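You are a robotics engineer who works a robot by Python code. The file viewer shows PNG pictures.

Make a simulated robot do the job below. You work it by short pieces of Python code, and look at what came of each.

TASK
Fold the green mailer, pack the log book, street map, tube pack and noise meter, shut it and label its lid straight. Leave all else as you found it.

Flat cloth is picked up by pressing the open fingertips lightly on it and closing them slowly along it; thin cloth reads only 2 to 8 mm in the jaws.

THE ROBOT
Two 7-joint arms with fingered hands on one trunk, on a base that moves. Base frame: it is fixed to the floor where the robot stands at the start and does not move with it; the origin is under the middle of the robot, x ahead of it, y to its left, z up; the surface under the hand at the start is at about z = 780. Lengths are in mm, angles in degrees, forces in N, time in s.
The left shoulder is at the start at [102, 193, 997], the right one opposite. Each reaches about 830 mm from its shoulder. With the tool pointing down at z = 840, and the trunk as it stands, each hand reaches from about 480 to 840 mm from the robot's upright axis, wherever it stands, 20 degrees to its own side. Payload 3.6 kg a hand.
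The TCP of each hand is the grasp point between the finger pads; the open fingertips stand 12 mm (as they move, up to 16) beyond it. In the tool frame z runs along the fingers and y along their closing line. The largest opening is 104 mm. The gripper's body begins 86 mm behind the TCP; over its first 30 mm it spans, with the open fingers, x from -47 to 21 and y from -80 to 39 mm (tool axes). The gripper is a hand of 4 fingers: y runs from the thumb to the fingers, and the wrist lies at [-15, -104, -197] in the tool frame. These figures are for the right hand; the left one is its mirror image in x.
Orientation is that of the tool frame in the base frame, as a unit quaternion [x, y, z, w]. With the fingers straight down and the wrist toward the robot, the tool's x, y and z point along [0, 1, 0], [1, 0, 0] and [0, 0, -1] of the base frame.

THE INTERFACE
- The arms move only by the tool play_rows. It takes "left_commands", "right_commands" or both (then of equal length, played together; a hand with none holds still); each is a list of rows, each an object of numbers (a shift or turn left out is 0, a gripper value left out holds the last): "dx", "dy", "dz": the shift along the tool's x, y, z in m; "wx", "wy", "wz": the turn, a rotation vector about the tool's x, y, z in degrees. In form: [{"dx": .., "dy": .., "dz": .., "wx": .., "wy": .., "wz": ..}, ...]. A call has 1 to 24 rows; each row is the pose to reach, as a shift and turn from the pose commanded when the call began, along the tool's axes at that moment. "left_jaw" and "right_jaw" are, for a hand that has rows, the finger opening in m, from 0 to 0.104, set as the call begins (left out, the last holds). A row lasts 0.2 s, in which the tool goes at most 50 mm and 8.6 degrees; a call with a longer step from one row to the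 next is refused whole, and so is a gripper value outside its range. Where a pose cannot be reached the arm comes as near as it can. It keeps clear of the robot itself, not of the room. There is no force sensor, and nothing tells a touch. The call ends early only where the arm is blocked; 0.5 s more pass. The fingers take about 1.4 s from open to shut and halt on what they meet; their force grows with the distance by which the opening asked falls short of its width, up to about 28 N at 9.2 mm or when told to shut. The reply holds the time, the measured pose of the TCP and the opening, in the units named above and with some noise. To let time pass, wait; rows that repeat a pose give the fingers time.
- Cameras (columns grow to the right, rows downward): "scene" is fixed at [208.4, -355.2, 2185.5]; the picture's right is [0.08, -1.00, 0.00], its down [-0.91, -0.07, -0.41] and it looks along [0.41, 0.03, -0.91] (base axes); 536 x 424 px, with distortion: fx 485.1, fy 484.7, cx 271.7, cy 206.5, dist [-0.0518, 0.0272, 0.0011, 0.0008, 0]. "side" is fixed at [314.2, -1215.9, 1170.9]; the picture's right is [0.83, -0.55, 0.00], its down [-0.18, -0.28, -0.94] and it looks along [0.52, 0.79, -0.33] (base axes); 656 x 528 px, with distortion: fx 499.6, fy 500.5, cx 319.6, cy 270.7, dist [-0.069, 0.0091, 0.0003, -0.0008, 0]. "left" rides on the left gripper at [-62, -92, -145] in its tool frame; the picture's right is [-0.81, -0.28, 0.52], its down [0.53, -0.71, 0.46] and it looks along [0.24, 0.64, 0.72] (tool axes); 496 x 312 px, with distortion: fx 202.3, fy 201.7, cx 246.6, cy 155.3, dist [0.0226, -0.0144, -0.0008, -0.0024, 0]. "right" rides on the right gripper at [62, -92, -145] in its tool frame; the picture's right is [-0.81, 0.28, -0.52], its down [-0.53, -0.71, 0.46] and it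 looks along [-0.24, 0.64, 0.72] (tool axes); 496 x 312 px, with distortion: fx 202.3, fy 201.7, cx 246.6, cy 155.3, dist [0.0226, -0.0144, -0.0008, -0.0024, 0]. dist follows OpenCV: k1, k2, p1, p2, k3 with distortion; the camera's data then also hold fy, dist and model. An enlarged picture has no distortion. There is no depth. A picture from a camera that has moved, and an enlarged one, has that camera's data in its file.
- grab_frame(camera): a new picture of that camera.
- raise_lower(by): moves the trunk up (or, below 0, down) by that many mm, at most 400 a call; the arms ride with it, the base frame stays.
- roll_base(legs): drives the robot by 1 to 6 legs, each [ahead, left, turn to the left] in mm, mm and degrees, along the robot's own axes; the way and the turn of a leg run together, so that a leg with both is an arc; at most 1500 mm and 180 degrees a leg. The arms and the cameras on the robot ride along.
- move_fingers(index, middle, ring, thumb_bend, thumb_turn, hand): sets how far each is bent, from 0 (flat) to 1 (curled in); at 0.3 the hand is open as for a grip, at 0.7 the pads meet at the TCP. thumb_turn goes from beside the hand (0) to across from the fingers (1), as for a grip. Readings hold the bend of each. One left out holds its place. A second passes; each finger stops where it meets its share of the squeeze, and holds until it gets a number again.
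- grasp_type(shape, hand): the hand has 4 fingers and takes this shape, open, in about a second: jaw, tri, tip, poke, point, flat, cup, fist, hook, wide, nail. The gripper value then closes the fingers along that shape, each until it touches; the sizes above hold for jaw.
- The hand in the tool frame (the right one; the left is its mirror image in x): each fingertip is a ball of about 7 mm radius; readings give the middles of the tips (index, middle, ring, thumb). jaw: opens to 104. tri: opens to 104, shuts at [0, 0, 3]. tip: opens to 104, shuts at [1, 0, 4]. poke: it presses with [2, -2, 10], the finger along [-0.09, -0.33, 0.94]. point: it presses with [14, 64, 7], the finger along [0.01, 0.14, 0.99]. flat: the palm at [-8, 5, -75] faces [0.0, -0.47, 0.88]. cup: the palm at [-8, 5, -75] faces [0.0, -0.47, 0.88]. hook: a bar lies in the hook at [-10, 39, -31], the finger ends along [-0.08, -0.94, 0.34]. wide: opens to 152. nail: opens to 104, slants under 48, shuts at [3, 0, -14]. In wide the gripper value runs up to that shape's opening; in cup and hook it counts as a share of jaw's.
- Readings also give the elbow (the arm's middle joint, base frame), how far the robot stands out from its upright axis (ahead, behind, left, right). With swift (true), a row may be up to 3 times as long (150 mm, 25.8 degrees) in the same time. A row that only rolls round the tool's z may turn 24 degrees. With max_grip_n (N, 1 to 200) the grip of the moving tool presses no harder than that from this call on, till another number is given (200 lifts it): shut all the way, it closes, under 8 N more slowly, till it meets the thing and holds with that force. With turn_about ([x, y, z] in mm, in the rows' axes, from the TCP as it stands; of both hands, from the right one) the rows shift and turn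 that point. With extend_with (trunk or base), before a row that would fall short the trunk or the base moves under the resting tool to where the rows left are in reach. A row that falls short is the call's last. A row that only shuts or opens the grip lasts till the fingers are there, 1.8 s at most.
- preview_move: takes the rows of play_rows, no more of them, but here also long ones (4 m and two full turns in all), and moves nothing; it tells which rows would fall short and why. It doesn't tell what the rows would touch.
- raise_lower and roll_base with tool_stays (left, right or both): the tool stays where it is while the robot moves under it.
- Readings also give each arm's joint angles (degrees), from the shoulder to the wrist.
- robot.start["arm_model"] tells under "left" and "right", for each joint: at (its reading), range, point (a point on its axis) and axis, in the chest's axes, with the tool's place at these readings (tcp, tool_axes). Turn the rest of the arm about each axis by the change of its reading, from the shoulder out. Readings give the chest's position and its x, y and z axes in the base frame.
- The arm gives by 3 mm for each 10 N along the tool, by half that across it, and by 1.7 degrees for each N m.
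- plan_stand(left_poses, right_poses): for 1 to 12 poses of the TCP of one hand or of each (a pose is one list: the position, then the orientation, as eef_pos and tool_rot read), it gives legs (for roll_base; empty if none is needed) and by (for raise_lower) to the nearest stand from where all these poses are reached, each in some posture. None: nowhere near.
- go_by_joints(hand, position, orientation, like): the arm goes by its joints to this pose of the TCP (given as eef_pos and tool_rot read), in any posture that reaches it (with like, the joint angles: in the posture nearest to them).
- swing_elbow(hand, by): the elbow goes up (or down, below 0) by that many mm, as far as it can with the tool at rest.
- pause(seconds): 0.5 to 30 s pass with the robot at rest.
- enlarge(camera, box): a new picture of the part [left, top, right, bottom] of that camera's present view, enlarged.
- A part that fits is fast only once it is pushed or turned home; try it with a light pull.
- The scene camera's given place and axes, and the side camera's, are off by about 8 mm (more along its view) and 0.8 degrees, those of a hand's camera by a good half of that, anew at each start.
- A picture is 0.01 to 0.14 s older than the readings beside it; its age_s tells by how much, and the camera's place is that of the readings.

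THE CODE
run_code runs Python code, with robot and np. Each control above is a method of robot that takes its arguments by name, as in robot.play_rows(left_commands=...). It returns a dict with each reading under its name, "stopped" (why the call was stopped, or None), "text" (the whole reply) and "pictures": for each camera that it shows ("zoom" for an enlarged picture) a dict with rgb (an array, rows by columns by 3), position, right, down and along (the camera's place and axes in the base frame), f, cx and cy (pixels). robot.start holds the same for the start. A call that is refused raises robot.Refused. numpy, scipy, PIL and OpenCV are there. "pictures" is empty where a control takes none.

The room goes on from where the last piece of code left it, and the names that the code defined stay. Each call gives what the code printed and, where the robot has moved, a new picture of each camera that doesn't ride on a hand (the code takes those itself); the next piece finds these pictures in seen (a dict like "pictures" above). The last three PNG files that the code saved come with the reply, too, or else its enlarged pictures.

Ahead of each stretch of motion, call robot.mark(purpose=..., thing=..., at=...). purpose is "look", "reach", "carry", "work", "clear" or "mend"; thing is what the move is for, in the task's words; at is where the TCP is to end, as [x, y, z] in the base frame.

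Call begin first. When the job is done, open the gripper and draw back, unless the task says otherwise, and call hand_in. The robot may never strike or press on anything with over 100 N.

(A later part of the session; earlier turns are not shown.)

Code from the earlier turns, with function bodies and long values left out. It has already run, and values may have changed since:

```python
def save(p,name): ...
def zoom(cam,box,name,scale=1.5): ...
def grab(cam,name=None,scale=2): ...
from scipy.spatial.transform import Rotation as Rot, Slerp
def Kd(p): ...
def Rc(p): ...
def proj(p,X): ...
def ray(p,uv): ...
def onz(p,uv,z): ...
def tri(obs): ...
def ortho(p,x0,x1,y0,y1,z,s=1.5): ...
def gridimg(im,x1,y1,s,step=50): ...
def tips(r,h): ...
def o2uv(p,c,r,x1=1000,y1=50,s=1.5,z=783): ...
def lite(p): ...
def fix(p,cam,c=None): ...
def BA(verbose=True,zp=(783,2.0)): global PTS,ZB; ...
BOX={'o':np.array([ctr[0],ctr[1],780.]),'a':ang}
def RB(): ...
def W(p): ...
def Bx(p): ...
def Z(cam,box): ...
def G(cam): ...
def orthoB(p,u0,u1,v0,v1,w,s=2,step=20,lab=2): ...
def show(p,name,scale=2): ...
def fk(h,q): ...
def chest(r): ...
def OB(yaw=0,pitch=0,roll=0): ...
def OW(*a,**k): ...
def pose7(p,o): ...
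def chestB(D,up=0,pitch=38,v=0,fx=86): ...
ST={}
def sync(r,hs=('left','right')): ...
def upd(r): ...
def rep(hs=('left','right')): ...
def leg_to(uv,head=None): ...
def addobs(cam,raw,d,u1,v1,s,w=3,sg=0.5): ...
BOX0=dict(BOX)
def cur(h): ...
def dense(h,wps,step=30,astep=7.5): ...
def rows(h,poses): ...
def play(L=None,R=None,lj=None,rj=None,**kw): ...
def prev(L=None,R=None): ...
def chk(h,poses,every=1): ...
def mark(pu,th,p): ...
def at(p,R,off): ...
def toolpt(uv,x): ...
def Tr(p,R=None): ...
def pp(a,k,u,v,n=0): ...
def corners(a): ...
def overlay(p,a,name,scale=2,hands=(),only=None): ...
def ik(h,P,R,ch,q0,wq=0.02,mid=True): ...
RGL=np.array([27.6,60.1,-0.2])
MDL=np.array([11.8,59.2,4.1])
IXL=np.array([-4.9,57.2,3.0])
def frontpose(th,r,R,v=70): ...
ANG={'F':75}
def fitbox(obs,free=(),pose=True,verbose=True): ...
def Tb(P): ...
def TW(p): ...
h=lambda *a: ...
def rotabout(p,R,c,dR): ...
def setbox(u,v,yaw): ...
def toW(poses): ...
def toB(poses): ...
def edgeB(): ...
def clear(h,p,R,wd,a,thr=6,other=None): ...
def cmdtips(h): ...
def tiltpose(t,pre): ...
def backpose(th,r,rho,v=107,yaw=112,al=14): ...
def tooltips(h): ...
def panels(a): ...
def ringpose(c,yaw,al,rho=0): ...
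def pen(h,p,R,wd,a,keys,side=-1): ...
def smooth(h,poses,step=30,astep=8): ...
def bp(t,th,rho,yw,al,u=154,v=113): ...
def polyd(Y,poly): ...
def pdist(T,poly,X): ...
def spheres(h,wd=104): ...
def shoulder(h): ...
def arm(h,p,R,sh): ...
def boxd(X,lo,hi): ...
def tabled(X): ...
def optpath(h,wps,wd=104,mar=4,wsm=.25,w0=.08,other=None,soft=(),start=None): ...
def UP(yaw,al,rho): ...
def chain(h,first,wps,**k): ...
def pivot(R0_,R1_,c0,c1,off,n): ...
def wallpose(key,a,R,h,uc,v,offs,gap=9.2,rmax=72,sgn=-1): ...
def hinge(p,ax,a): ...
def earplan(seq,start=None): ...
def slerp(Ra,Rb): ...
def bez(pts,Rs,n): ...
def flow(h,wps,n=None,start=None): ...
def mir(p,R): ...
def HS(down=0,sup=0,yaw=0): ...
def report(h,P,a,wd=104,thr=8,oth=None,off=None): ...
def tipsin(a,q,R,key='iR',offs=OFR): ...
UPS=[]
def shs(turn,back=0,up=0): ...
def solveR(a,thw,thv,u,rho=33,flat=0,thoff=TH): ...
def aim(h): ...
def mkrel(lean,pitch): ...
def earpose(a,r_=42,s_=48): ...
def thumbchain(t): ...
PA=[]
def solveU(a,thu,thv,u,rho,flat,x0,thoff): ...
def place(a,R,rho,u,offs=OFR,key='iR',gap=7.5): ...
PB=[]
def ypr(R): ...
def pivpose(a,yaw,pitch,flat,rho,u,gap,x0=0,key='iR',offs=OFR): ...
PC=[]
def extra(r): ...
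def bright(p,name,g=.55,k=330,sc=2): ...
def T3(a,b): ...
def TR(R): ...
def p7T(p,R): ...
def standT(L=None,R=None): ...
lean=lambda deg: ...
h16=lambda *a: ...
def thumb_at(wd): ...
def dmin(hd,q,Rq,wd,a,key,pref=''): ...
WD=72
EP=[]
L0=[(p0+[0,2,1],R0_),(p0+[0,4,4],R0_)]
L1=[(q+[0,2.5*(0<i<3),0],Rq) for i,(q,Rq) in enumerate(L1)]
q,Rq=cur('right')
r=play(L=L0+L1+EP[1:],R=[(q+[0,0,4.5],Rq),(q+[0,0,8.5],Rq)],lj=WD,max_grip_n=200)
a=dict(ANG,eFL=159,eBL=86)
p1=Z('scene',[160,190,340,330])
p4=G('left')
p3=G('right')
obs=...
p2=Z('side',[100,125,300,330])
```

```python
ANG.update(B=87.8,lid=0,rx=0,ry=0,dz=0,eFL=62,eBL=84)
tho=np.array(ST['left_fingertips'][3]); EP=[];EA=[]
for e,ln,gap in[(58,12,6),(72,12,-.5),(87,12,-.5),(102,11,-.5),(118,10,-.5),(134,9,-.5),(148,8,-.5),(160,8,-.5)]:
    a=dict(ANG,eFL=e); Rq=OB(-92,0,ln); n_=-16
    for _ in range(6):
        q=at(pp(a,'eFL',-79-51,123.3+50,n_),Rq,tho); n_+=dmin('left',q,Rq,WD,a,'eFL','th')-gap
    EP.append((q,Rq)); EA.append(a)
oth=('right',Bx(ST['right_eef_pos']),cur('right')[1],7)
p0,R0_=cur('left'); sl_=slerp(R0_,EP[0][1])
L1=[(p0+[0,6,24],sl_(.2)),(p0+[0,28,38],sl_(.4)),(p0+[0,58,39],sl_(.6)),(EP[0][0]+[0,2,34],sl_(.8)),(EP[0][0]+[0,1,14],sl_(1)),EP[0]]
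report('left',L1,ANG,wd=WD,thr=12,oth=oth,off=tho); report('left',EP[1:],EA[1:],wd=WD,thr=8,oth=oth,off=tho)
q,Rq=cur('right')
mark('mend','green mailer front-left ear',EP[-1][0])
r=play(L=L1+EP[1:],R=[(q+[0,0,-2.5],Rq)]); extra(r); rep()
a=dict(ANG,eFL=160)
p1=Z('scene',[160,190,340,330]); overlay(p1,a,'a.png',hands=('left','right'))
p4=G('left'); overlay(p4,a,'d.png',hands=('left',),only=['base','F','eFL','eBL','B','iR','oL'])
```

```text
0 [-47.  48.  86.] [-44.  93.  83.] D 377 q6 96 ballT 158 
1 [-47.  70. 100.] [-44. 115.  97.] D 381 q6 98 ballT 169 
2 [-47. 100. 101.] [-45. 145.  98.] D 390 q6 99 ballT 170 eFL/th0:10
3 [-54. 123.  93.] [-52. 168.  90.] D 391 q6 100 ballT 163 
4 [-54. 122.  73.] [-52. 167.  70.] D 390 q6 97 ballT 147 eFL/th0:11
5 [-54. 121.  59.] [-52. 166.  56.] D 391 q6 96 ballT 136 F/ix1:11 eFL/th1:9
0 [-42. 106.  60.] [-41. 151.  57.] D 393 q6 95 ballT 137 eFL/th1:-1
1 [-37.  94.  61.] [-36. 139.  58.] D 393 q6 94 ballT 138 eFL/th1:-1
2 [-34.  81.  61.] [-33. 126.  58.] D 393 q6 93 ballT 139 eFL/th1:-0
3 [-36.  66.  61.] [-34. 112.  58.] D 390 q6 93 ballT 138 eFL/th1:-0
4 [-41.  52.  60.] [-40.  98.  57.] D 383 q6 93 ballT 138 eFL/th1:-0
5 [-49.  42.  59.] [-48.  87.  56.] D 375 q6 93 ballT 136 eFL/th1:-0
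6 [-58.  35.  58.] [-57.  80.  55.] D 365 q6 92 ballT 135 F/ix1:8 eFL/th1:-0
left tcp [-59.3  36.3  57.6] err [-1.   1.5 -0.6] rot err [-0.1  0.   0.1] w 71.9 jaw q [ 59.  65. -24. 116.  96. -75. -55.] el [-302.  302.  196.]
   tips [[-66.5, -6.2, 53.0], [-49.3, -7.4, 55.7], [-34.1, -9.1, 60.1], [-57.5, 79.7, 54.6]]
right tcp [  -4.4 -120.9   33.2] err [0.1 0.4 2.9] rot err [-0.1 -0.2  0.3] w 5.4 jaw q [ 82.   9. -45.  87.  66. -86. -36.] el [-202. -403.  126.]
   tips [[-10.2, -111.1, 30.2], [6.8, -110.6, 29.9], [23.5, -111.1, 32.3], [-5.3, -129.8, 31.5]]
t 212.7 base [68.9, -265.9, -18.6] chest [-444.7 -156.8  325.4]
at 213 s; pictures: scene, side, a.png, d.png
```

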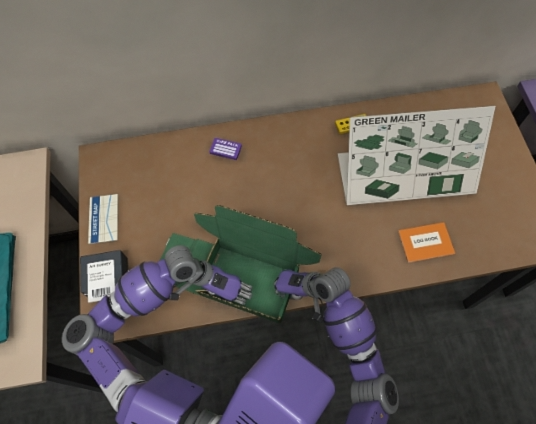

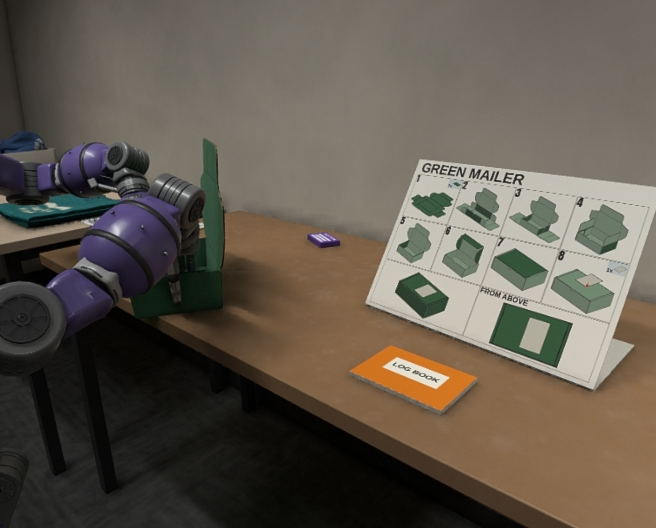

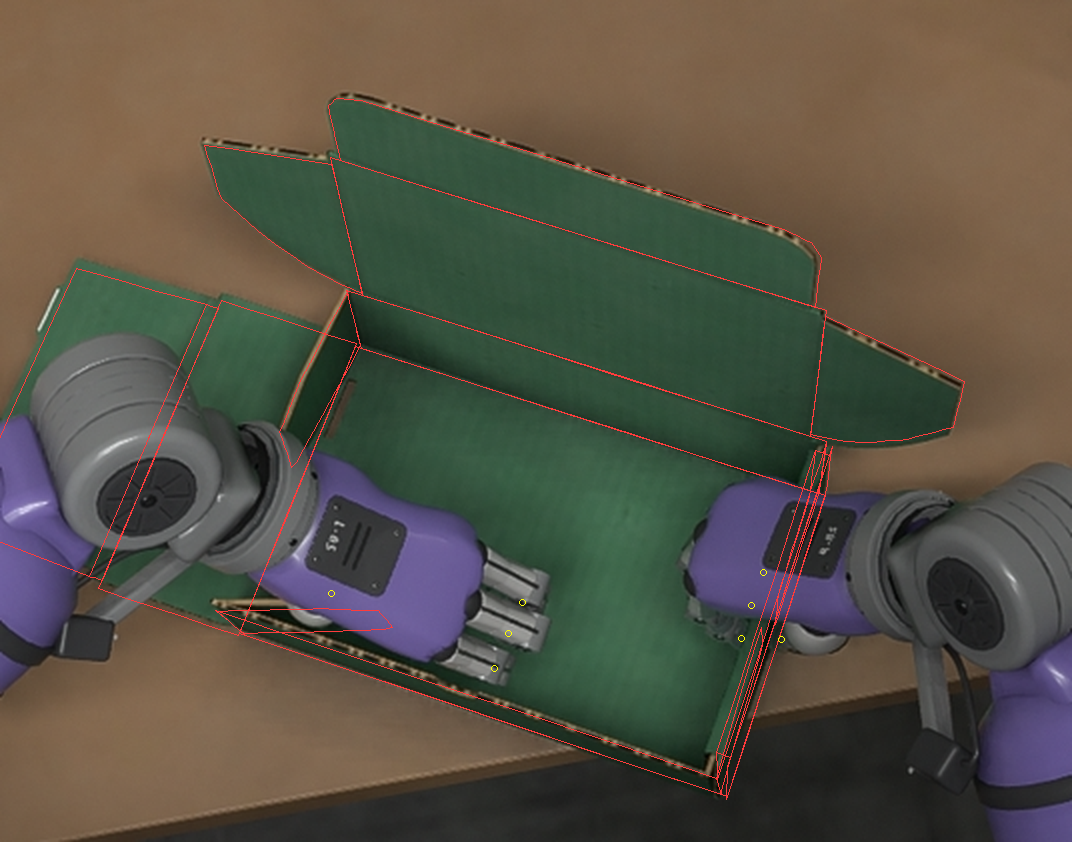

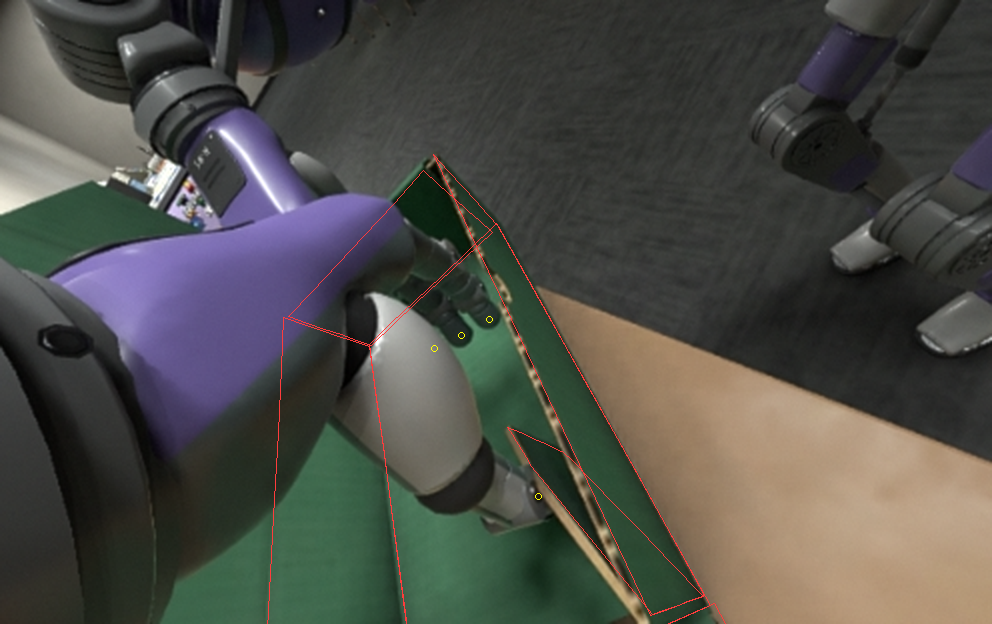

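```python
import copy
def simbase(u,v,head,dz=0):
    "ST copy with the base at table (u,v), heading in the table frame"
    s=dict(ST); x,y,hd=ST['robot x, y, heading']; dR=Rot.from_euler('z',head+BOX0['a']-hd,degrees=True); P=TW([u,v,0])
    s['chest position']=list(np.r_[P[:2],0]+dR.apply(np.array(ST['chest position'])-[x,y,0])+[0,0,dz]); s['chest axes']=[list(dR.apply(a)) for a in ST['chest axes']]
    s['robot x, y, heading']=[P[0],P[1],head+BOX0['a']]; return s
OFL=[IXL,MDL,RGL]; print(OFL)
def mirA(a): return a
def lp(a,R,rho,u,gap=7.5):
    "left pose = mirror of the right pose for the mirrored angles"
    b=dict(a,oR=a['oL'],iR=a['iL'],sR=a.get('sL',a['iL']/2)); return mir(*place(b,R,rho,u,gap=gap))
def lpiv(a,yaw,pitch,flat,rho,u,gap,x0=0):
    b=dict(a,oR=a['oL'],iR=a['iL'],sR=a.get('sL',a['iL']/2)); q,x=pivpose(b,yaw,pitch,flat,rho,u,gap,x0); return mir(*q),x
BOXsv=dict(BOX); STsv=dict(ST); qRb,RRb=cur('right')
A_=dict(ANG,eFL=92,eBL=86)
for (u0,c,yw),(bu,bv,hd) in [((2,130,26),(-523,139,8)),((2,130,26),(-523,139,16)),((2,130,26),(-523,90,14))]:
    ST.update(STsv); ST.update(simbase(bu,bv,hd)); BOX.update(BOXsv)
    print('== base',bu,bv,hd,' right arm before the drag'); report('right',[(qRb,RRb)],A_,wd=7,thr=-50)
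    setbox(u0,c,yw); print('shoulders',shoulder('left').round(),shoulder('right').round()); report('right',[(qRb,RRb)],A_,wd=7,thr=-50)
    P=[];AA=[]
    for th,al,dn,rho in [(0,0,-8,44),(28,8,-4,42),(56,15,0,40),(88,18,20,40)]:
        a=dict(A_,oL=th,iL=al); P.append(lp(a,HS(dn,0,6),rho,-14)); AA.append(a)
    a=dict(A_,oL=90,iL=135,sL=88); P.append(lpiv(a,90,0,-2.6,61,-8,6.5)[0]); AA.append(a)
    report('left',P,AA,thr=8,oth=('right',qRb,RRb,7))
ST.update(STsv); BOX.update(BOXsv)
print([ (q.round(),Rq.apply([0,0,1]).round(2),Rq.apply([0,1,0]).round(2)) for q,Rq in UPS[:1]+PA[-1:]+PB+PC])
```

```text
[array([-4.9, 57.2,  3. ]), array([11.8, 59.2,  4.1]), array([27.6, 60.1, -0.2])]
== base -523 139 8  right arm before the drag
0 [  -5. -121.   30.] [ 11. -63.  26.] D 347 q6 86 ballT 132 
shoulders [-328.  398.  315.] [-448.   32.  314.]
0 [  -5. -121.   30.] [ 11. -63.  26.] D 528 q6 100 ballT 134 
0 [-72. 264. -13.] [-14. 252. -24.] D 413 q6 42 ballT 263 iL/ix0:-1
1 [-73. 255.  59.] [-14. 244.  48.] D 338 q6 28 ballT 275 iL/ix0:-1
2 [-73. 207. 115.] [-14. 196. 103.] D 276 q6 14 ballT 263 iL/ix0:-1
3 [-73. 131. 136.] [-14. 125. 123.] D 222 q6 44 ballT 222 iL/ix0:-1
4 [ -1. 130.  42.] [10. 71. 38.] D 389 q6 87 ballT 125 iL/ix0:-2
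== base -523 139 16  right arm before the drag
0 [  -5. -121.   30.] [ 11. -63.  26.] D 333 q6 87 ballT 133 
shoulders [-352.  416.  315.] [-420.   36.  314.]
0 [  -5. -121.   30.] [ 11. -63.  26.] D 506 q6 102 ballT 130 
0 [-72. 264. -13.] [-14. 252. -24.] D 421 q6 39 ballT 265 iL/ix0:-1
1 [-73. 255.  59.] [-14. 244.  48.] D 348 q6 26 ballT 275 iL/ix0:-1
2 [-73. 207. 115.] [-14. 196. 103.] D 291 q6 13 ballT 260 iL/ix0:-1
3 [-73. 131. 136.] [-14. 125. 123.] D 247 q6 45 ballT 221 iL/ix0:-1
4 [ -1. 130.  42.] [10. 71. 38.] D 417 q6 85 ballT 129 iL/ix0:-2
== base -523 90 14  right arm before the drag
0 [  -5. -121.   30.] [ 11. -63.  26.] D 318 q6 87 ballT 126 
shoulders [-367.  368.  315.] [-448.   -9.  314.]
0 [  -5. -121.   30.] [ 11. -63.  26.] D 509 q6 98 ballT 131 
0 [-72. 264. -13.] [-14. 252. -24.] D 437 q6 46 ballT 265 iL/ix0:-1
1 [-73. 255.  59.] [-14. 244.  48.] D 366 q6 35 ballT 277 iL/ix0:-1
2 [-73. 207. 115.] [-14. 196. 103.] D 305 q6 22 ballT 266 iL/ix0:-1
3 [-73. 131. 136.] [-14. 125. 123.] D 247 q6 41 ballT 233 iL/ix0:-1
4 [ -1. 130.  42.] [10. 71. 38.] D 413 q6 86 ballT 132 iL/ix0:-2
[(array([ -70., -264.,  -14.]), array([-0.1,  1. ,  0.1]), array([1. , 0.1, 0. ])), (array([ -69., -108.,   84.]), array([ 0.3,  0.9, -0.3]), array([0.7, 0. , 0.7])), (array([-63., -95.,  68.]), array([ 0.5,  0.4, -0.7]), array([0.8, 0.1, 0.6])), (array([-62., -85.,  59.]), array([ 0.5,  0.2, -0.8]), array([0.8, 0.1, 0.6])), (array([-61., -78.,  49.]), array([ 0.5, -0.1, -0.9]), array([0.9, 0.1, 0.5])), (array([-60., -74.,  41.]), array([ 0.5, -0.2, -0.9]), array([0.9, 0.1, 0.5])), (array([-63., -82.,  45.]), array([ 0.4, -0.3, -0.9]), array([0.9, 0.2, 0.4])), (array([-60., -93.,  50.]), array([ 0.4, -0.3, -0.9]), array([0.9, 0.4, 0.3])), (array([ -54., -104.,   53.]), array([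 0.4, -0.2, -0.9]), array([0.8, 0.6, 0.2])), (array([ -45., -114.,   56.]), array([ 0.3, -0.2, -0.9]), array([0.7, 0.8, 0.1])), (array([ -33., -122.,   58.]), array([ 0.3, -0.1, -1. ]), array([0.5, 0.9, 0.1])), (array([ -19., -126.,   59.]), array([ 0.2, -0. , -1. ]), array([0.2, 1. , 0. ])), (array([  -4., -127.,   58.]), array([-0.,  0., -1.]), array([0., 1., 0.]))]
at 213 s; pictures: none, as the robot has not moved
```

```python
p0,R0_=cur('left'); q,Rq=cur('right')
L=[(EP[-2][0]+[2,1,0],EP[-2][1]),(EP[-3][0]+[2,2,2],EP[-3][1]),(EP[-4][0]+[2,4,4],EP[-4][1]),(EP[-5][0]+[0,6,8],EP[-5][1]),(EP[-6][0]+[-4,6,22],EP[-6][1]),(EP[-6][0]+[-20,8,55],OB(-86,0,14))]
report('left',L[-2:],dict(ANG,eFL=92),wd=WD,thr=25,off=tho)
mark('clear','green mailer front-left ear',L[-1][0])
r=play(L=L,R=[(q+[0,0,3.5],Rq)]); extra(r); rep()
ANG.update(eFL=92)
p1=Z('scene',[160,190,340,330]); overlay(p1,ANG,'a.png',hands=('left','right'))
p4=G('left'); overlay(p4,ANG,'d.png',hands=('left',),only=['base','F','eFL','eBL','B','iR','oL'])
```

```text
0 [-41. 100.  83.] [-40. 145.  80.] D 389 q6 96 ballT 155 eFL/th0:13
1 [-57. 102. 116.] [-60. 147. 113.] D 357 q6 96 ballT 177 
left tcp [-56.6 103.7 112.6] err [ 0.2  1.6 -3. ] rot err [-0.  -0.2 -0.1] w 71.6 jaw q [ 43.  86.  -9. 118. 112. -61. -63.] el [-353.  342.  294.]
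   tips [[-59.0, 60.8, 107.4], [-42.1, 61.2, 112.0], [-27.4, 61.0, 117.9], [-59.0, 147.9, 110.1]]
right tcp [  -4.6 -120.8   33.6] err [-0.1  0.5 -0.2] rot err [-0.1  0.2  0.3] w 5.1 jaw q [ 82.   9. -45.  87.  66. -86. -36.] el [-201. -404.  128.]
   tips [[-10.4, -111.1, 30.6], [6.8, -111.9, 29.9], [22.9, -112.5, 33.4], [-6.4, -129.6, 30.8]]
t 214.6 base [69.0, -265.9, -18.6] chest [-445.8 -157.4  326.5]
at 215 s; pictures: scene, side, a.png, d.png
```

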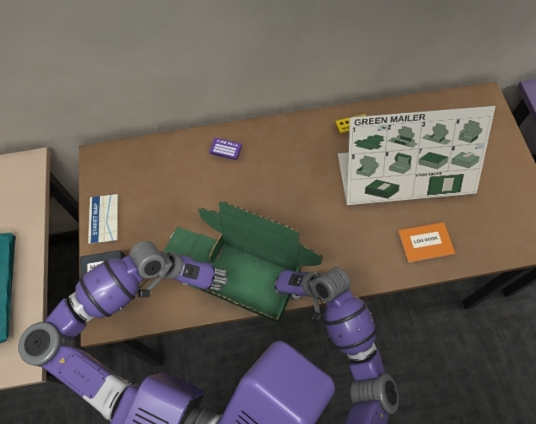

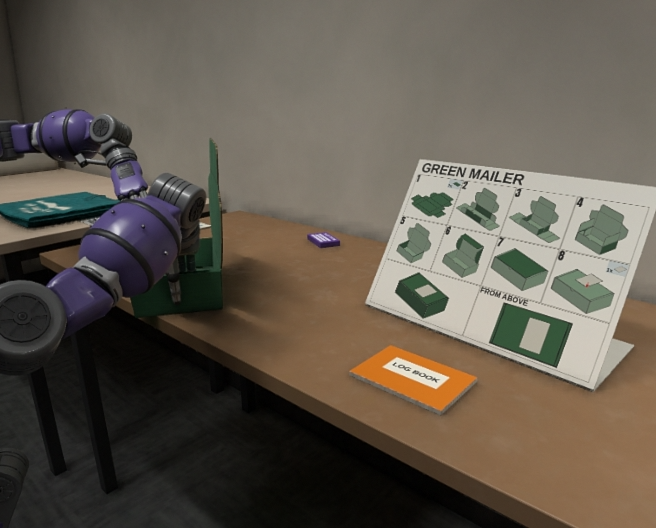

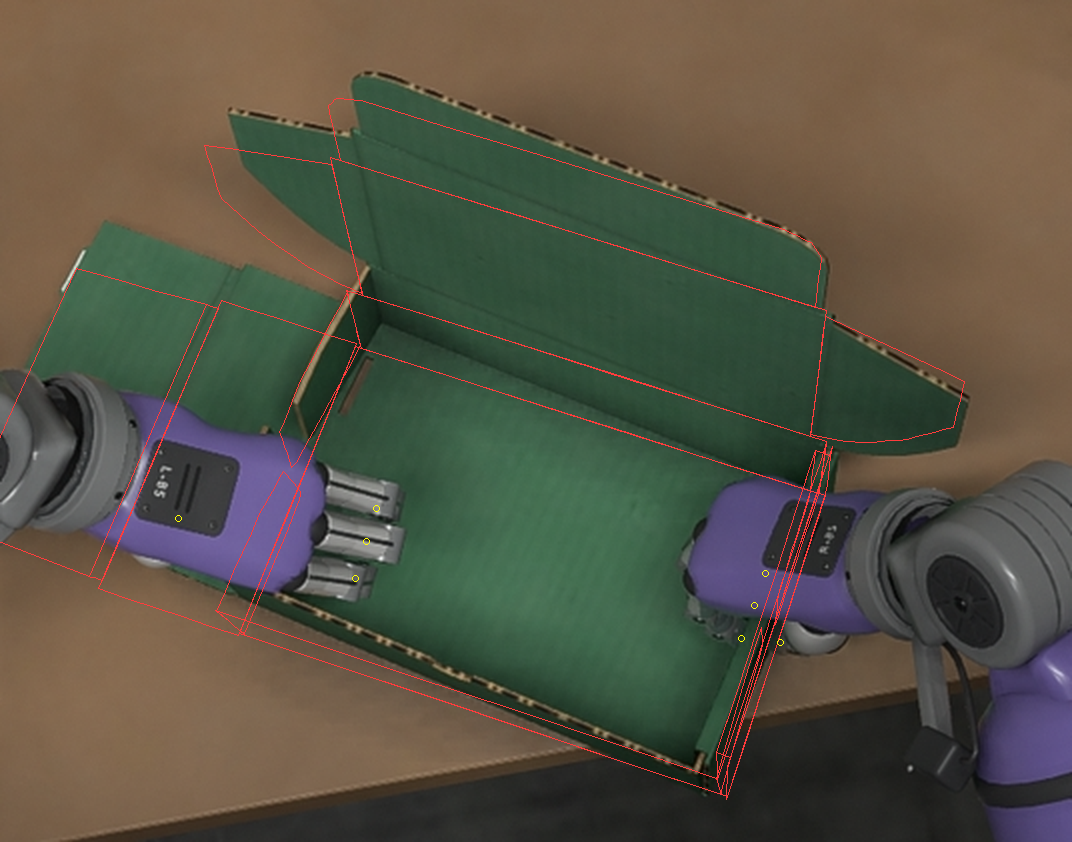

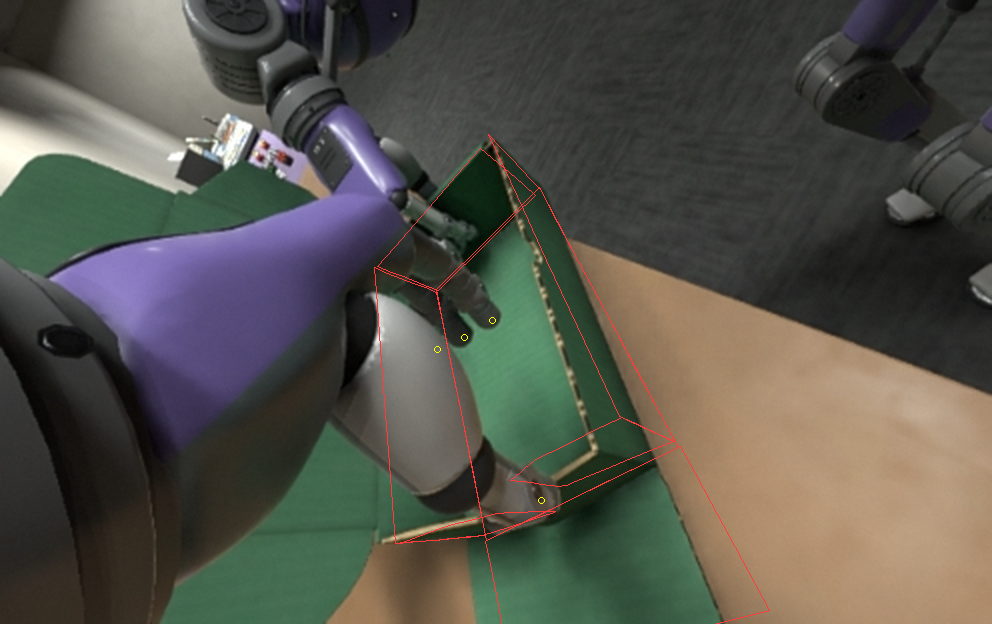

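```python
obs=[(p1,h(231,110),'dL',279,180,0),(p1,h(968,399),'dR',279,-180,0),(p1,h(106,221),'iL',73.3,280.6),(p1,h(247,264),'oL',80.5,201.5),(p1,h(369,268),'B',154.5,123.3,0),(p1,h(838,452),'oR',80.5,-201.5,-1.5),(p1,h(706,795),'oR',-80.5,-126.5,-1.5),
(p4,h(596,451),'F',-155,123.3,0),(p4,h(493,143),'F',-155,-123.3,0),(p4,h(657,468),'oL',-80.5,126.5),(p4,h(380,541),'B',154.5,123.3,0),(p1,h(296,402),'eBL',137,197.4,0),(p1,h(265,429),'eFL',-137,197.4,0)]
fitbox(obs,['F','B','eFL','eBL']); rep()
overlay(p1,ANG,'a.png',hands=('left','right')); overlay(p4,ANG,'d.png',hands=('left',),only=['base','F','eFL','eBL','B','iR','oL'])
p3=Z('right',[200,0,340,110]); overlay(p3,ANG,'b.png',only=['base','F','eFL','eBL','B','oL'])
```

```text
box in table frame [ 5.8 25.6  0. ] yaw -33.05 {'F': 84.2, 'tilt': 0.0, 'B': 88.3, 'lid': 0.0, 'oL': 0.0, 'eBL': 85.9, 'rx': 0.0, 'ry': 0.0, 'dz': 0.0, 'eBR': 90.0, 'oR': 90.0, 'eFR': 92.0, 'eFL': 80.8, 'iR': 180.0, 'sR': 90.0} res mm [-0.1  0.8  0.6  0.2 -0.3  0.4 -0.3 -0.1 -0.7 -2.1  1.8  0.7  3.2  1.7 -0.9  0.3 -1.2 -3.   1.1  2.8  0.1  2.1 -0.1  0.1  0.1 -0.3]
left tcp [-72.   96.9 112.6] err [ 0.   1.6 -3. ] rot err [-0.  -0.2 -0.1] w 71.6 jaw q [ 43.  86.  -9. 118. 112. -61. -63.] el [-385.  312.  294.]
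   tips [[-71.1, 53.9, 107.4], [-54.3, 55.6, 112.0], [-39.6, 56.5, 117.9], [-77.6, 140.7, 110.1]]
right tcp [  -3.3 -123.1   33.6] err [-0.1  0.5 -0.2] rot err [-0.2  0.2  0.3] w 5.1 jaw q [ 82.   9. -45.  87.  66. -86. -36.] el [-178. -420.  128.]
   tips [[-9.8, -113.8, 30.6], [7.4, -113.4, 29.9], [23.5, -112.7, 33.4], [-4.4, -132.0, 30.8]]
t 214.6 base [69.0, -265.9, -18.6] chest [-440.5 -192.6  326.5]
at 215 s; pictures: a.png, d.png, b.png
```

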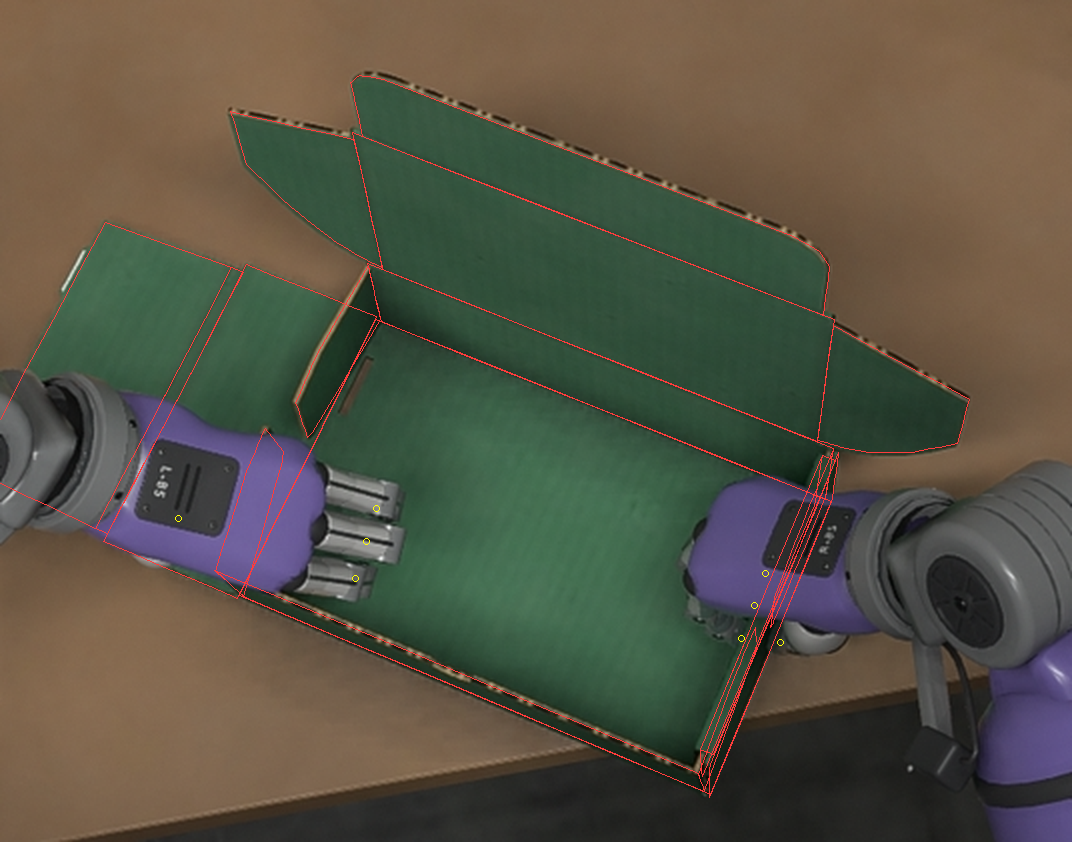

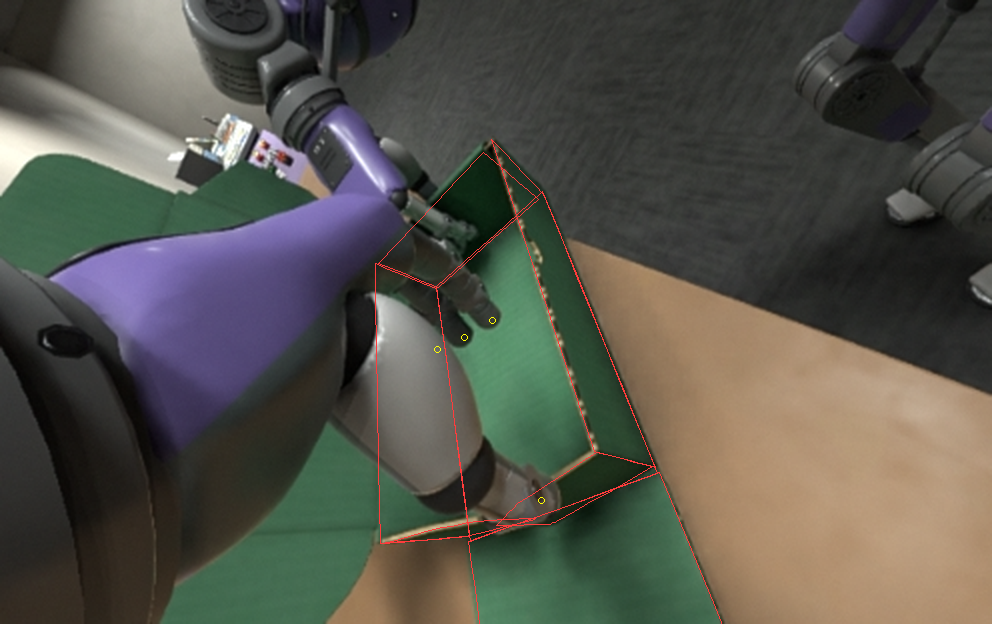

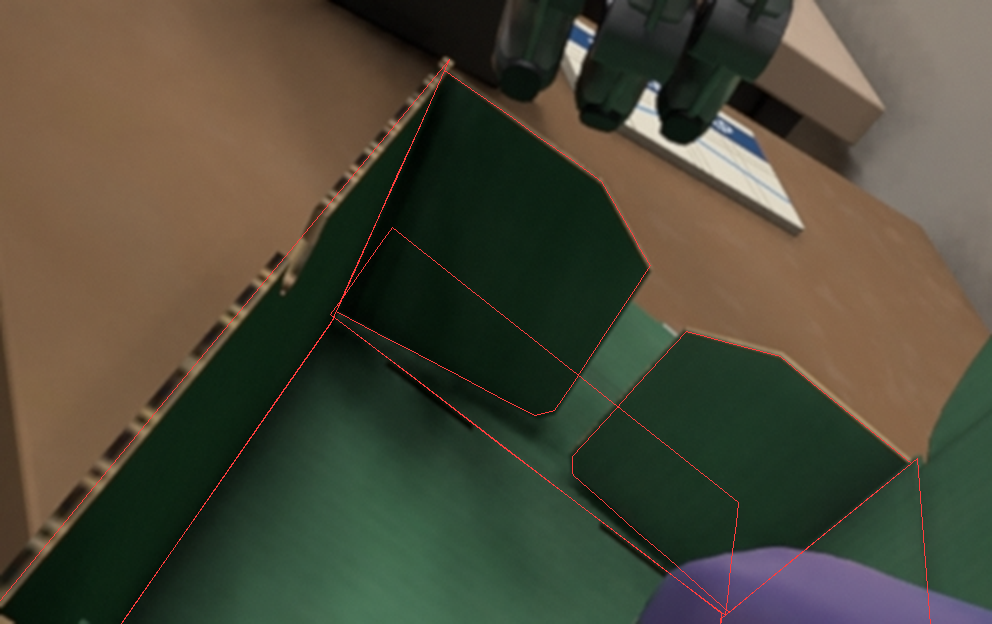

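```python
def legT(u,v,head): return leg_to(Bx(TW([u,v,0]))[:2],BOX0['a']+head)
def baseT():
    x,y,hd=ST['robot x, y, heading']; return Tb([x,y,780])[:2].round(1),round(hd-BOX0['a'],1)
lg=legT(-535,95,14); print(lg)
robot.mark(purpose='reach',thing='green mailer left side wall',at=[float(x) for x in TW([-206,365,-13])])
r=upd(robot.roll_base(legs=[lg],tool_stays='right')); extra(r); print(baseT()); rep(); sync(ST); print(aim('right'),aim('left'))
p1=Z('scene',[130,190,340,356]); overlay(p1,ANG,'a.png',hands=('left','right'))
```

```text
[-3.923660782556781, -46.73719461368301, 47.561321564615035]
(array([-533.3,   95.7]), np.float64(14.0))
left tcp [-409.9  279.4  114.3] err [-337.9  184.1   -1.3] rot err [ 0.1 -0.2 47.3] w 71.6 jaw q [ 43.  86.  -9. 118. 111. -61. -63.] el [-780.  194.  294.]
   tips [[-377.7, 250.9, 109.0], [-367.5, 264.5, 113.6], [-358.2, 275.9, 119.6], [-446.0, 304.9, 111.8]]
right tcp [  -3.1 -124.6   32.8] err [ 0.  -0.9 -1. ] rot err [-0.  -0.   0.2] w 4.6 jaw q [ 24.  61.  10. 125.  77. -70. -16.] el [ -90. -489.  166.]
   tips [[-12.3, -115.0, 28.6], [7.9, -114.1, 31.1], [25.5, -116.5, 32.2], [-4.3, -132.2, 30.3]]
t 221.8 base [70.8, -310.3, 29.0] chest [-448.  -187.8  325.2]
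[[ 0.5  0.6  1.4]
 [ 0.5 -1.1  0.9]
 [-0.   0.6  1.8]
 [ 0.6 -0.7  0.7]] [[-0.3 -1.1 -0. ]
 [-1.2 -1.1 -0.6]
 [-1.5 -1.2  0.4]
 [-0.9 -1.8 -0.8]]
at 222 s; pictures: scene, side, a.png
```

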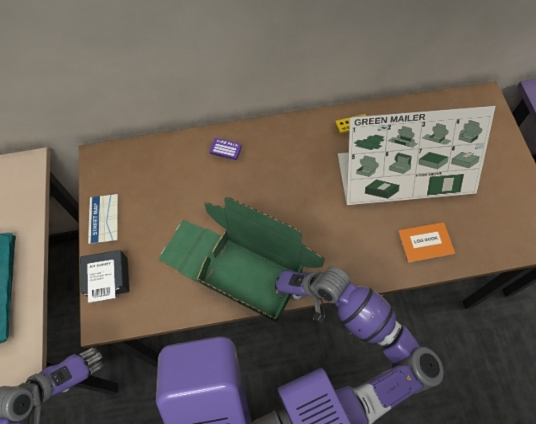

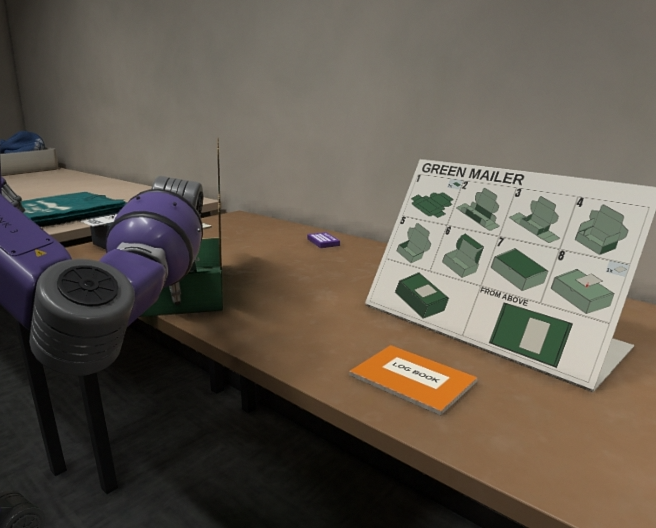

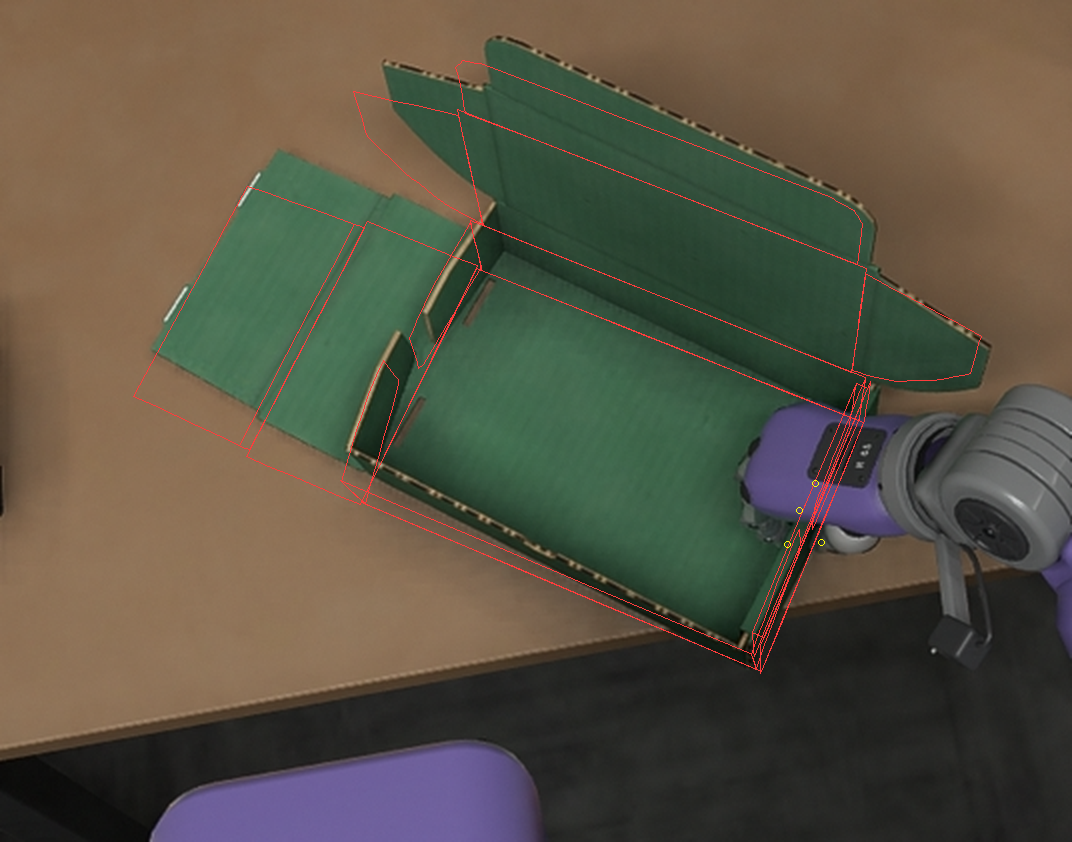

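```python
obs=[(p1,h(385,62),'dL',279,180,0),(p1,h(991,347),'dR',279,-180,0),(p1,h(279,151),'iL',73.3,280.6),(p1,h(152,352),'iL',-73.3,280.6),(p1,h(395,194),'oL',80.5,201.5),(p1,h(259,418),'oL',-80.5,201.5),(p1,h(494,204),'B',154.5,123.3,0),(p1,h(880,390),'oR',80.5,-201.5,-1.5),(p1,h(350,449),'F',-155,123.3,0),(p1,h(427,313),'eBL',137,197.4,0),(p1,h(399,333),'eFL',-137,197.4,0)]
fitbox(obs,['F','B','eFL','eBL']); rep()
pS=G('scene'); print('other table corners',[Tb(x).round() for x in onz(pS,np.array([[47.5,381],[49,148],[0,389.]]),780)])
print('my table corners',[Tb(x).round() for x in onz(pS,np.array([[81,346],[79.5,146.]]),780)])
def boxT(): return Tb(BOX['o'])[:2], BOX['a']-BOX0['a']
(c0,y0)=boxT(); BOXsv=dict(BOX); qRb,RRb=cur('right')
def dragpath(c1,y1,N,pw=2.0):
    out=[]
    for t in np.linspace(0,1,N+1)[1:]:
        s=t*t*(3-2*t)*.5+t*.5; c=c0+(np.array(c1)-c0)*np.array([s,s**pw]); out.append((c,y0+(y1-y0)*s))
    return out
DP=dragpath([0,130],31,16); RW=[]
for c,yw in DP:
    dd=[]
    for lag in (0,-6):
        setbox(c[0],c[1],yw); pw_=W(qRb); Rw_=RB()*RRb
        if lag==0: RW.append((pw_,Rw_))
        BOX['a']+=lag; BOX['o']=BOX['o']+pw_-W(qRb)
        C_=corners(ANG)['iL']; X=np.concatenate([np.linspace(C_[i],C_[(i+1)%4],12) for i in range(4)])+[0,4.5,0]
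        dd.append(int(boxd(Tb(W(X)),[38,383,0],[168,512,76]).min()))
    print(c.round(),round(yw),dd,end=' | ')
BOX.update(BOXsv); Rp=[(Bx(p_),RB().inv()*R_) for p_,R_ in RW]; prev(R=Rp)
```

```text
box in table frame [11.5 20.2  0. ] yaw -37.21 {'F': 85.4, 'tilt': 0.0, 'B': 87.8, 'lid': 0.0, 'oL': 0.0, 'eBL': 86.3, 'rx': 0.0, 'ry': 0.0, 'dz': 0.0, 'eBR': 90.0, 'oR': 90.0, 'eFR': 92.0, 'eFL': 80.4, 'iR': 180.0, 'sR': 90.0} res mm [ 0.4  0.5  0.3  0.6 -0.   0.2 -0.4 -0.2 -0.3  0.5 -0.9  0.9  0.4 -2.   1.8 -0.3 -1.1 -0.5 -0.2  0.3  0.  -0.1]
left tcp [-436.9  249.8  114.3] err [0. 0. 0.] rot err [-0.  0. -0.] w 71.6 jaw q [ 43.  86.  -9. 118. 111. -61. -63.] el [-800.  138.  294.]
   tips [[-402.7, 223.8, 109.0], [-393.5, 238.0, 113.6], [-385.1, 250.1, 119.6], [-474.7, 272.7, 111.8]]
right tcp [  -1.8 -123.6   32.8] err [0. 0. 0.] rot err [-0.  0. -0.] w 4.6 jaw q [ 24.  61.  10. 125.  77. -70. -16.] el [ -62. -494.  166.]
   tips [[-11.7, -114.7, 28.6], [8.4, -112.4, 31.1], [26.1, -113.5, 32.2], [-2.5, -131.2, 30.3]]
t 221.8 base [70.8, -310.3, 29.0] chest [-441.  -218.9  325.2]
other table corners [array([-175.,  623.,    0.]), array([592., 629.,   0.]), array([-174.,  754.,    0.])]
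my table corners [array([-95., 528.,   0.]), array([580., 525.,   0.])]
[11. 20.] -35 [206, 278] | [11. 21.] -31 [175, 251] | [10. 22.] -28 [134, 216] | [ 9. 25.] -23 [91, 170] | [ 8. 28.] -19 [59, 116] | [ 8. 33.] -14 [32, 65] | [ 7. 40.] -8 [12, 29] | [ 6. 48.] -3 [3, 0] | [ 5. 57.] 2 [0, 0] | [ 4. 67.] 7 [25, 0] | [ 3. 78.] 12 [69, 0] | [ 2. 90.] 17 [117, 36] | [  2. 101.] 21 [161, 82] | [  1. 112.] 25 [200, 124] | [  0. 122.] 28 [232, 159] | [  0. 130.] 31 [257, 187] | every row is in reach
right fingertips at the last pose, as now bent (base frame): [[651.0, -228.0, 810.0], [664.0, -212.0, 812.0], [676.0, -200.0, 814.0], [670.0, -233.0, 811.0]]
at 222 s; pictures: scene, side
```

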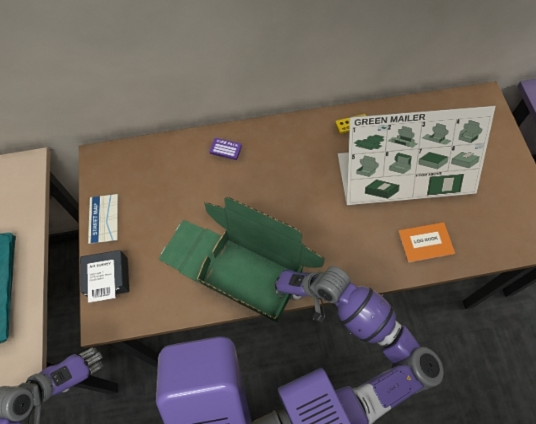

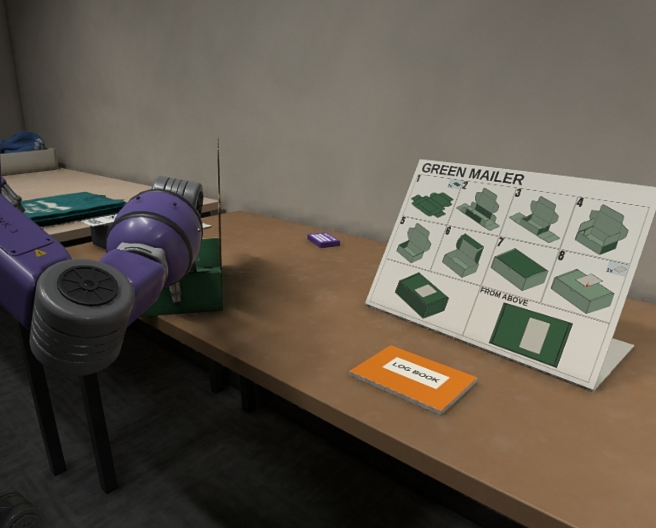

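```python
DP=dragpath([0,125],31,16,2.6); RW=[]
for c,yw in DP:
    dd=[]
    for lag in (0,-8):
        setbox(c[0],c[1],yw); pw_=W(qRb); Rw_=RB()*RRb
        if lag==0: RW.append((pw_,Rw_))
        BOX['a']+=lag; BOX['o']=BOX['o']+pw_-W(qRb)
        C_=corners(ANG)['iL']; X=np.concatenate([np.linspace(C_[i],C_[(i+1)%4],12) for i in range(4)])+[0,4.5,0]
        dd.append(int(boxd(X,[38,383,0],[168,512,76]).min()))
    print(c.round(),round(yw),dd,end=' | ')
setbox(0,125,29)
qL=lp(dict(ANG,oL=0,iL=0),HS(-8,0,6),128,-8,gap=14); print(qL[0].round(), Tb(W(qL[0])).round())
LW=(W(qL[0]),RB()*qL[1]); wr,el,D,q6,ball=arm('left',*qL,shoulder('left')); print('wrist',Tb(W(wr)).round(),'elbow',Tb(W(el)).round(),'ball',Tb(W(ball)).round(),D,q6)
p0,R0_=cur('left'); sl_=slerp(R0_,qL[1]); print(p0.round(),np.degrees((qL[1]*R0_.inv()).magnitude()))
Lp=flow('left',[(p0*.5+qL[0]*.5+[-12,12,22],sl_(.55)),qL],n=16); report('left',Lp,ANG,thr=40)
for q,Rq in Lp[::3]:
    wr,el,D,q6,ball=arm('left',q,Rq,shoulder('left')); print('wrist',Tb(W(wr)).round(),'elbow',Tb(W(el)).round(),'ball',Tb(W(ball)).round())
LWp=[(W(q),RB()*Rq) for q,Rq in Lp]
BOX.update(BOXsv); Rp=[(Bx(p_),RB().inv()*R_) for p_,R_ in RW]; Lp=[(Bx(p_),RB().inv()*R_) for p_,R_ in LWp]; print(len(Lp),len(Rp)); prev(L=Lp,R=Rp)
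```

```text
[11. 20.] -35 [86, 114] | [11. 20.] -31 [81, 106] | [10. 21.] -28 [75, 97] | [ 9. 22.] -23 [70, 87] | [ 8. 24.] -19 [66, 78] | [ 8. 27.] -14 [68, 69] | [ 7. 31.] -8 [67, 61] | [ 6. 37.] -3 [61, 59] | [ 5. 45.] 2 [49, 53] | [ 4. 55.] 7 [35, 42] | [ 3. 66.] 12 [33, 24] | [ 2. 78.] 17 [50, 7] | [ 2. 91.] 21 [66, 12] | [  1. 104.] 25 [77, 26] | [  0. 115.] 28 [84, 36] | [  0. 125.] 31 [90, 42] | [-66. 348. -19.] [-227.  397.  -19.]
wrist [-398.  534.  -62.] elbow [-638.  481.   92.] ball [-485.  515.   -6.] 453.0044926976845 55.61622013829916
[ 12. 403. 114.] 133.76623716314973
0 [  5. 403. 113.] [ 14. 343. 116.] D 369 q6 94 ballT 276 
1 [ -2. 402. 110.] [ 12. 344. 116.] D 379 q6 93 ballT 273 
2 [ -8. 401. 106.] [ 10. 344. 116.] D 387 q6 92 ballT 269 
3 [-14. 399. 101.] [  9. 345. 113.] D 395 q6 90 ballT 265 
4 [-20. 397.  95.] [  8. 345. 109.] D 402 q6 88 ballT 262 
5 [-26. 395.  89.] [  7. 346. 104.] D 408 q6 86 ballT 261 
6 [-31. 392.  82.] [  6. 347.  98.] D 413 q6 84 ballT 260 
7 [-36. 390.  75.] [  5. 348.  90.] D 418 q6 82 ballT 262 
8 [-40. 387.  68.] [  5. 349.  82.] D 422 q6 79 ballT 266 
9 [-45. 383.  59.] [  4. 350.  72.] D 426 q6 76 ballT 271 
10 [-49. 379.  49.] [  3. 349.  59.] D 430 q6 72 ballT 277 
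11 [-53. 374.  38.] [  2. 348.  44.] D 434 q6 69 ballT 285 
12 [-57. 368.  25.] [ -0. 346.  27.] D 438 q6 65 ballT 293 
13 [-60. 362.  11.] [ -2. 343.   9.] D 442 q6 61 ballT 301 
14 [-63. 355.  -4.] [ -5. 340. -10.] D 447 q6 58 ballT 308 
15 [-66. 348. -19.] [ -8. 336. -30.] D 453 q6 55 ballT 315 
wrist [-259.  582.  299.] elbow [-503.  568.  144.] ball [-347.  577.  243.]
wrist [-272.  619.  251.] elbow [-528.  557.  129.] ball [-365.  596.  207.]
wrist [-296.  637.  181.] elbow [-559.  536.  110.] ball [-392.  601.  155.]
wrist [-330.  631.  102.] elbow [-594.  512.   96.] ball [-425.  588.  100.]
wrist [-365.  595.   17.] elbow [-625.  490.   92.] ball [-459.  557.   44.]
wrist [-398.  534.  -62.] elbow [-638.  481.   92.] ball [-485.  515.   -6.]
16 16
every row is in reach
left fingertips at the last pose, as now bent (base frame): [[324.0, 83.0, 767.0], [326.0, 81.0, 750.0], [326.0, 82.0, 734.0], [255.0, 29.0, 761.0]]
right fingertips at the last pose, as now bent (base frame): [[653.0, -232.0, 810.0], [666.0, -217.0, 812.0], [677.0, -205.0, 814.0], [672.0, -238.0, 811.0]]
at 222 s; pictures: scene, side
```

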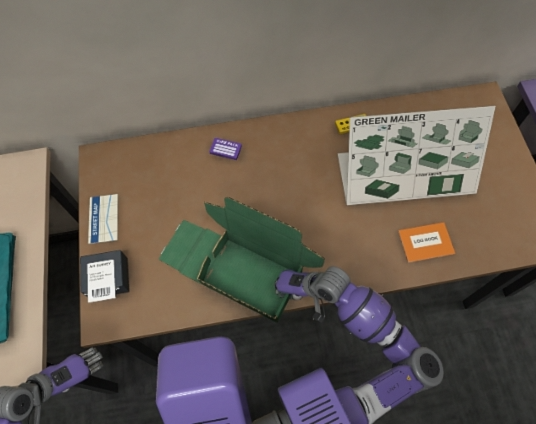

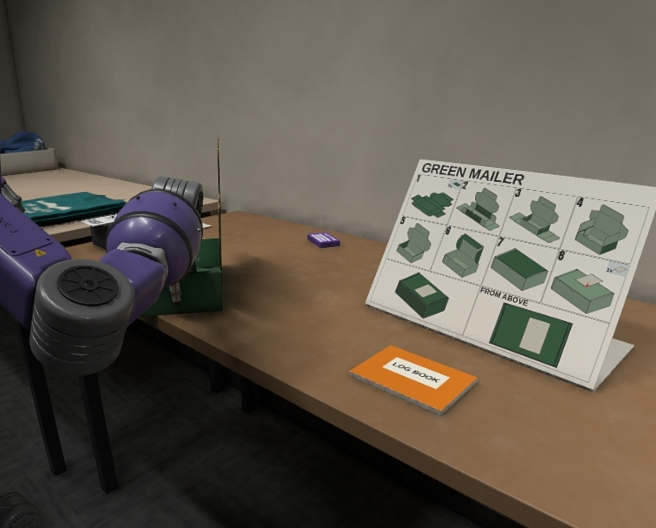

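```python
robot.mark(purpose='carry',thing='green mailer',at=[float(x) for x in RW[-1][0]])
r=play(L=Lp[:11],R=Rp[:11],lj=104); extra(r)
c,yw=DP[10]; setbox(c[0],c[1],yw); rep()
p1=Z('scene',[110,170,340,352]); overlay(p1,ANG,'a.png',hands=('left','right'))
```

```text
left tcp [-146.6  408.6   49.3] err [-1.2  1.1  0.1] rot err [-0.2  0.1  0.1] w 95.0 jaw q [ 15.  37.  22. 100. 124. -74. -26.] el [-496.  533.   78.]
   tips [[-96.1, 390.9, 74.1], [-88.9, 395.5, 59.4], [-80.3, 403.4, 47.1], [-200.1, 420.4, 28.5]]
right tcp [  -0.7 -123.2   33.3] err [1.1 0.4 0.5] rot err [0.1 0.1 0.1] w 5.0 jaw q [  75.   46.  -24.   80.   90. -100.  -74.] el [-259. -258.  166.]
   tips [[-7.4, -113.4, 29.2], [9.5, -112.0, 31.6], [26.5, -112.0, 33.1], [0.5, -131.0, 31.4]]
t 225.7 base [70.8, -310.2, 29.0] chest [-454.3  147.8  325.6]
at 226 s; pictures: scene, side, a.png
```

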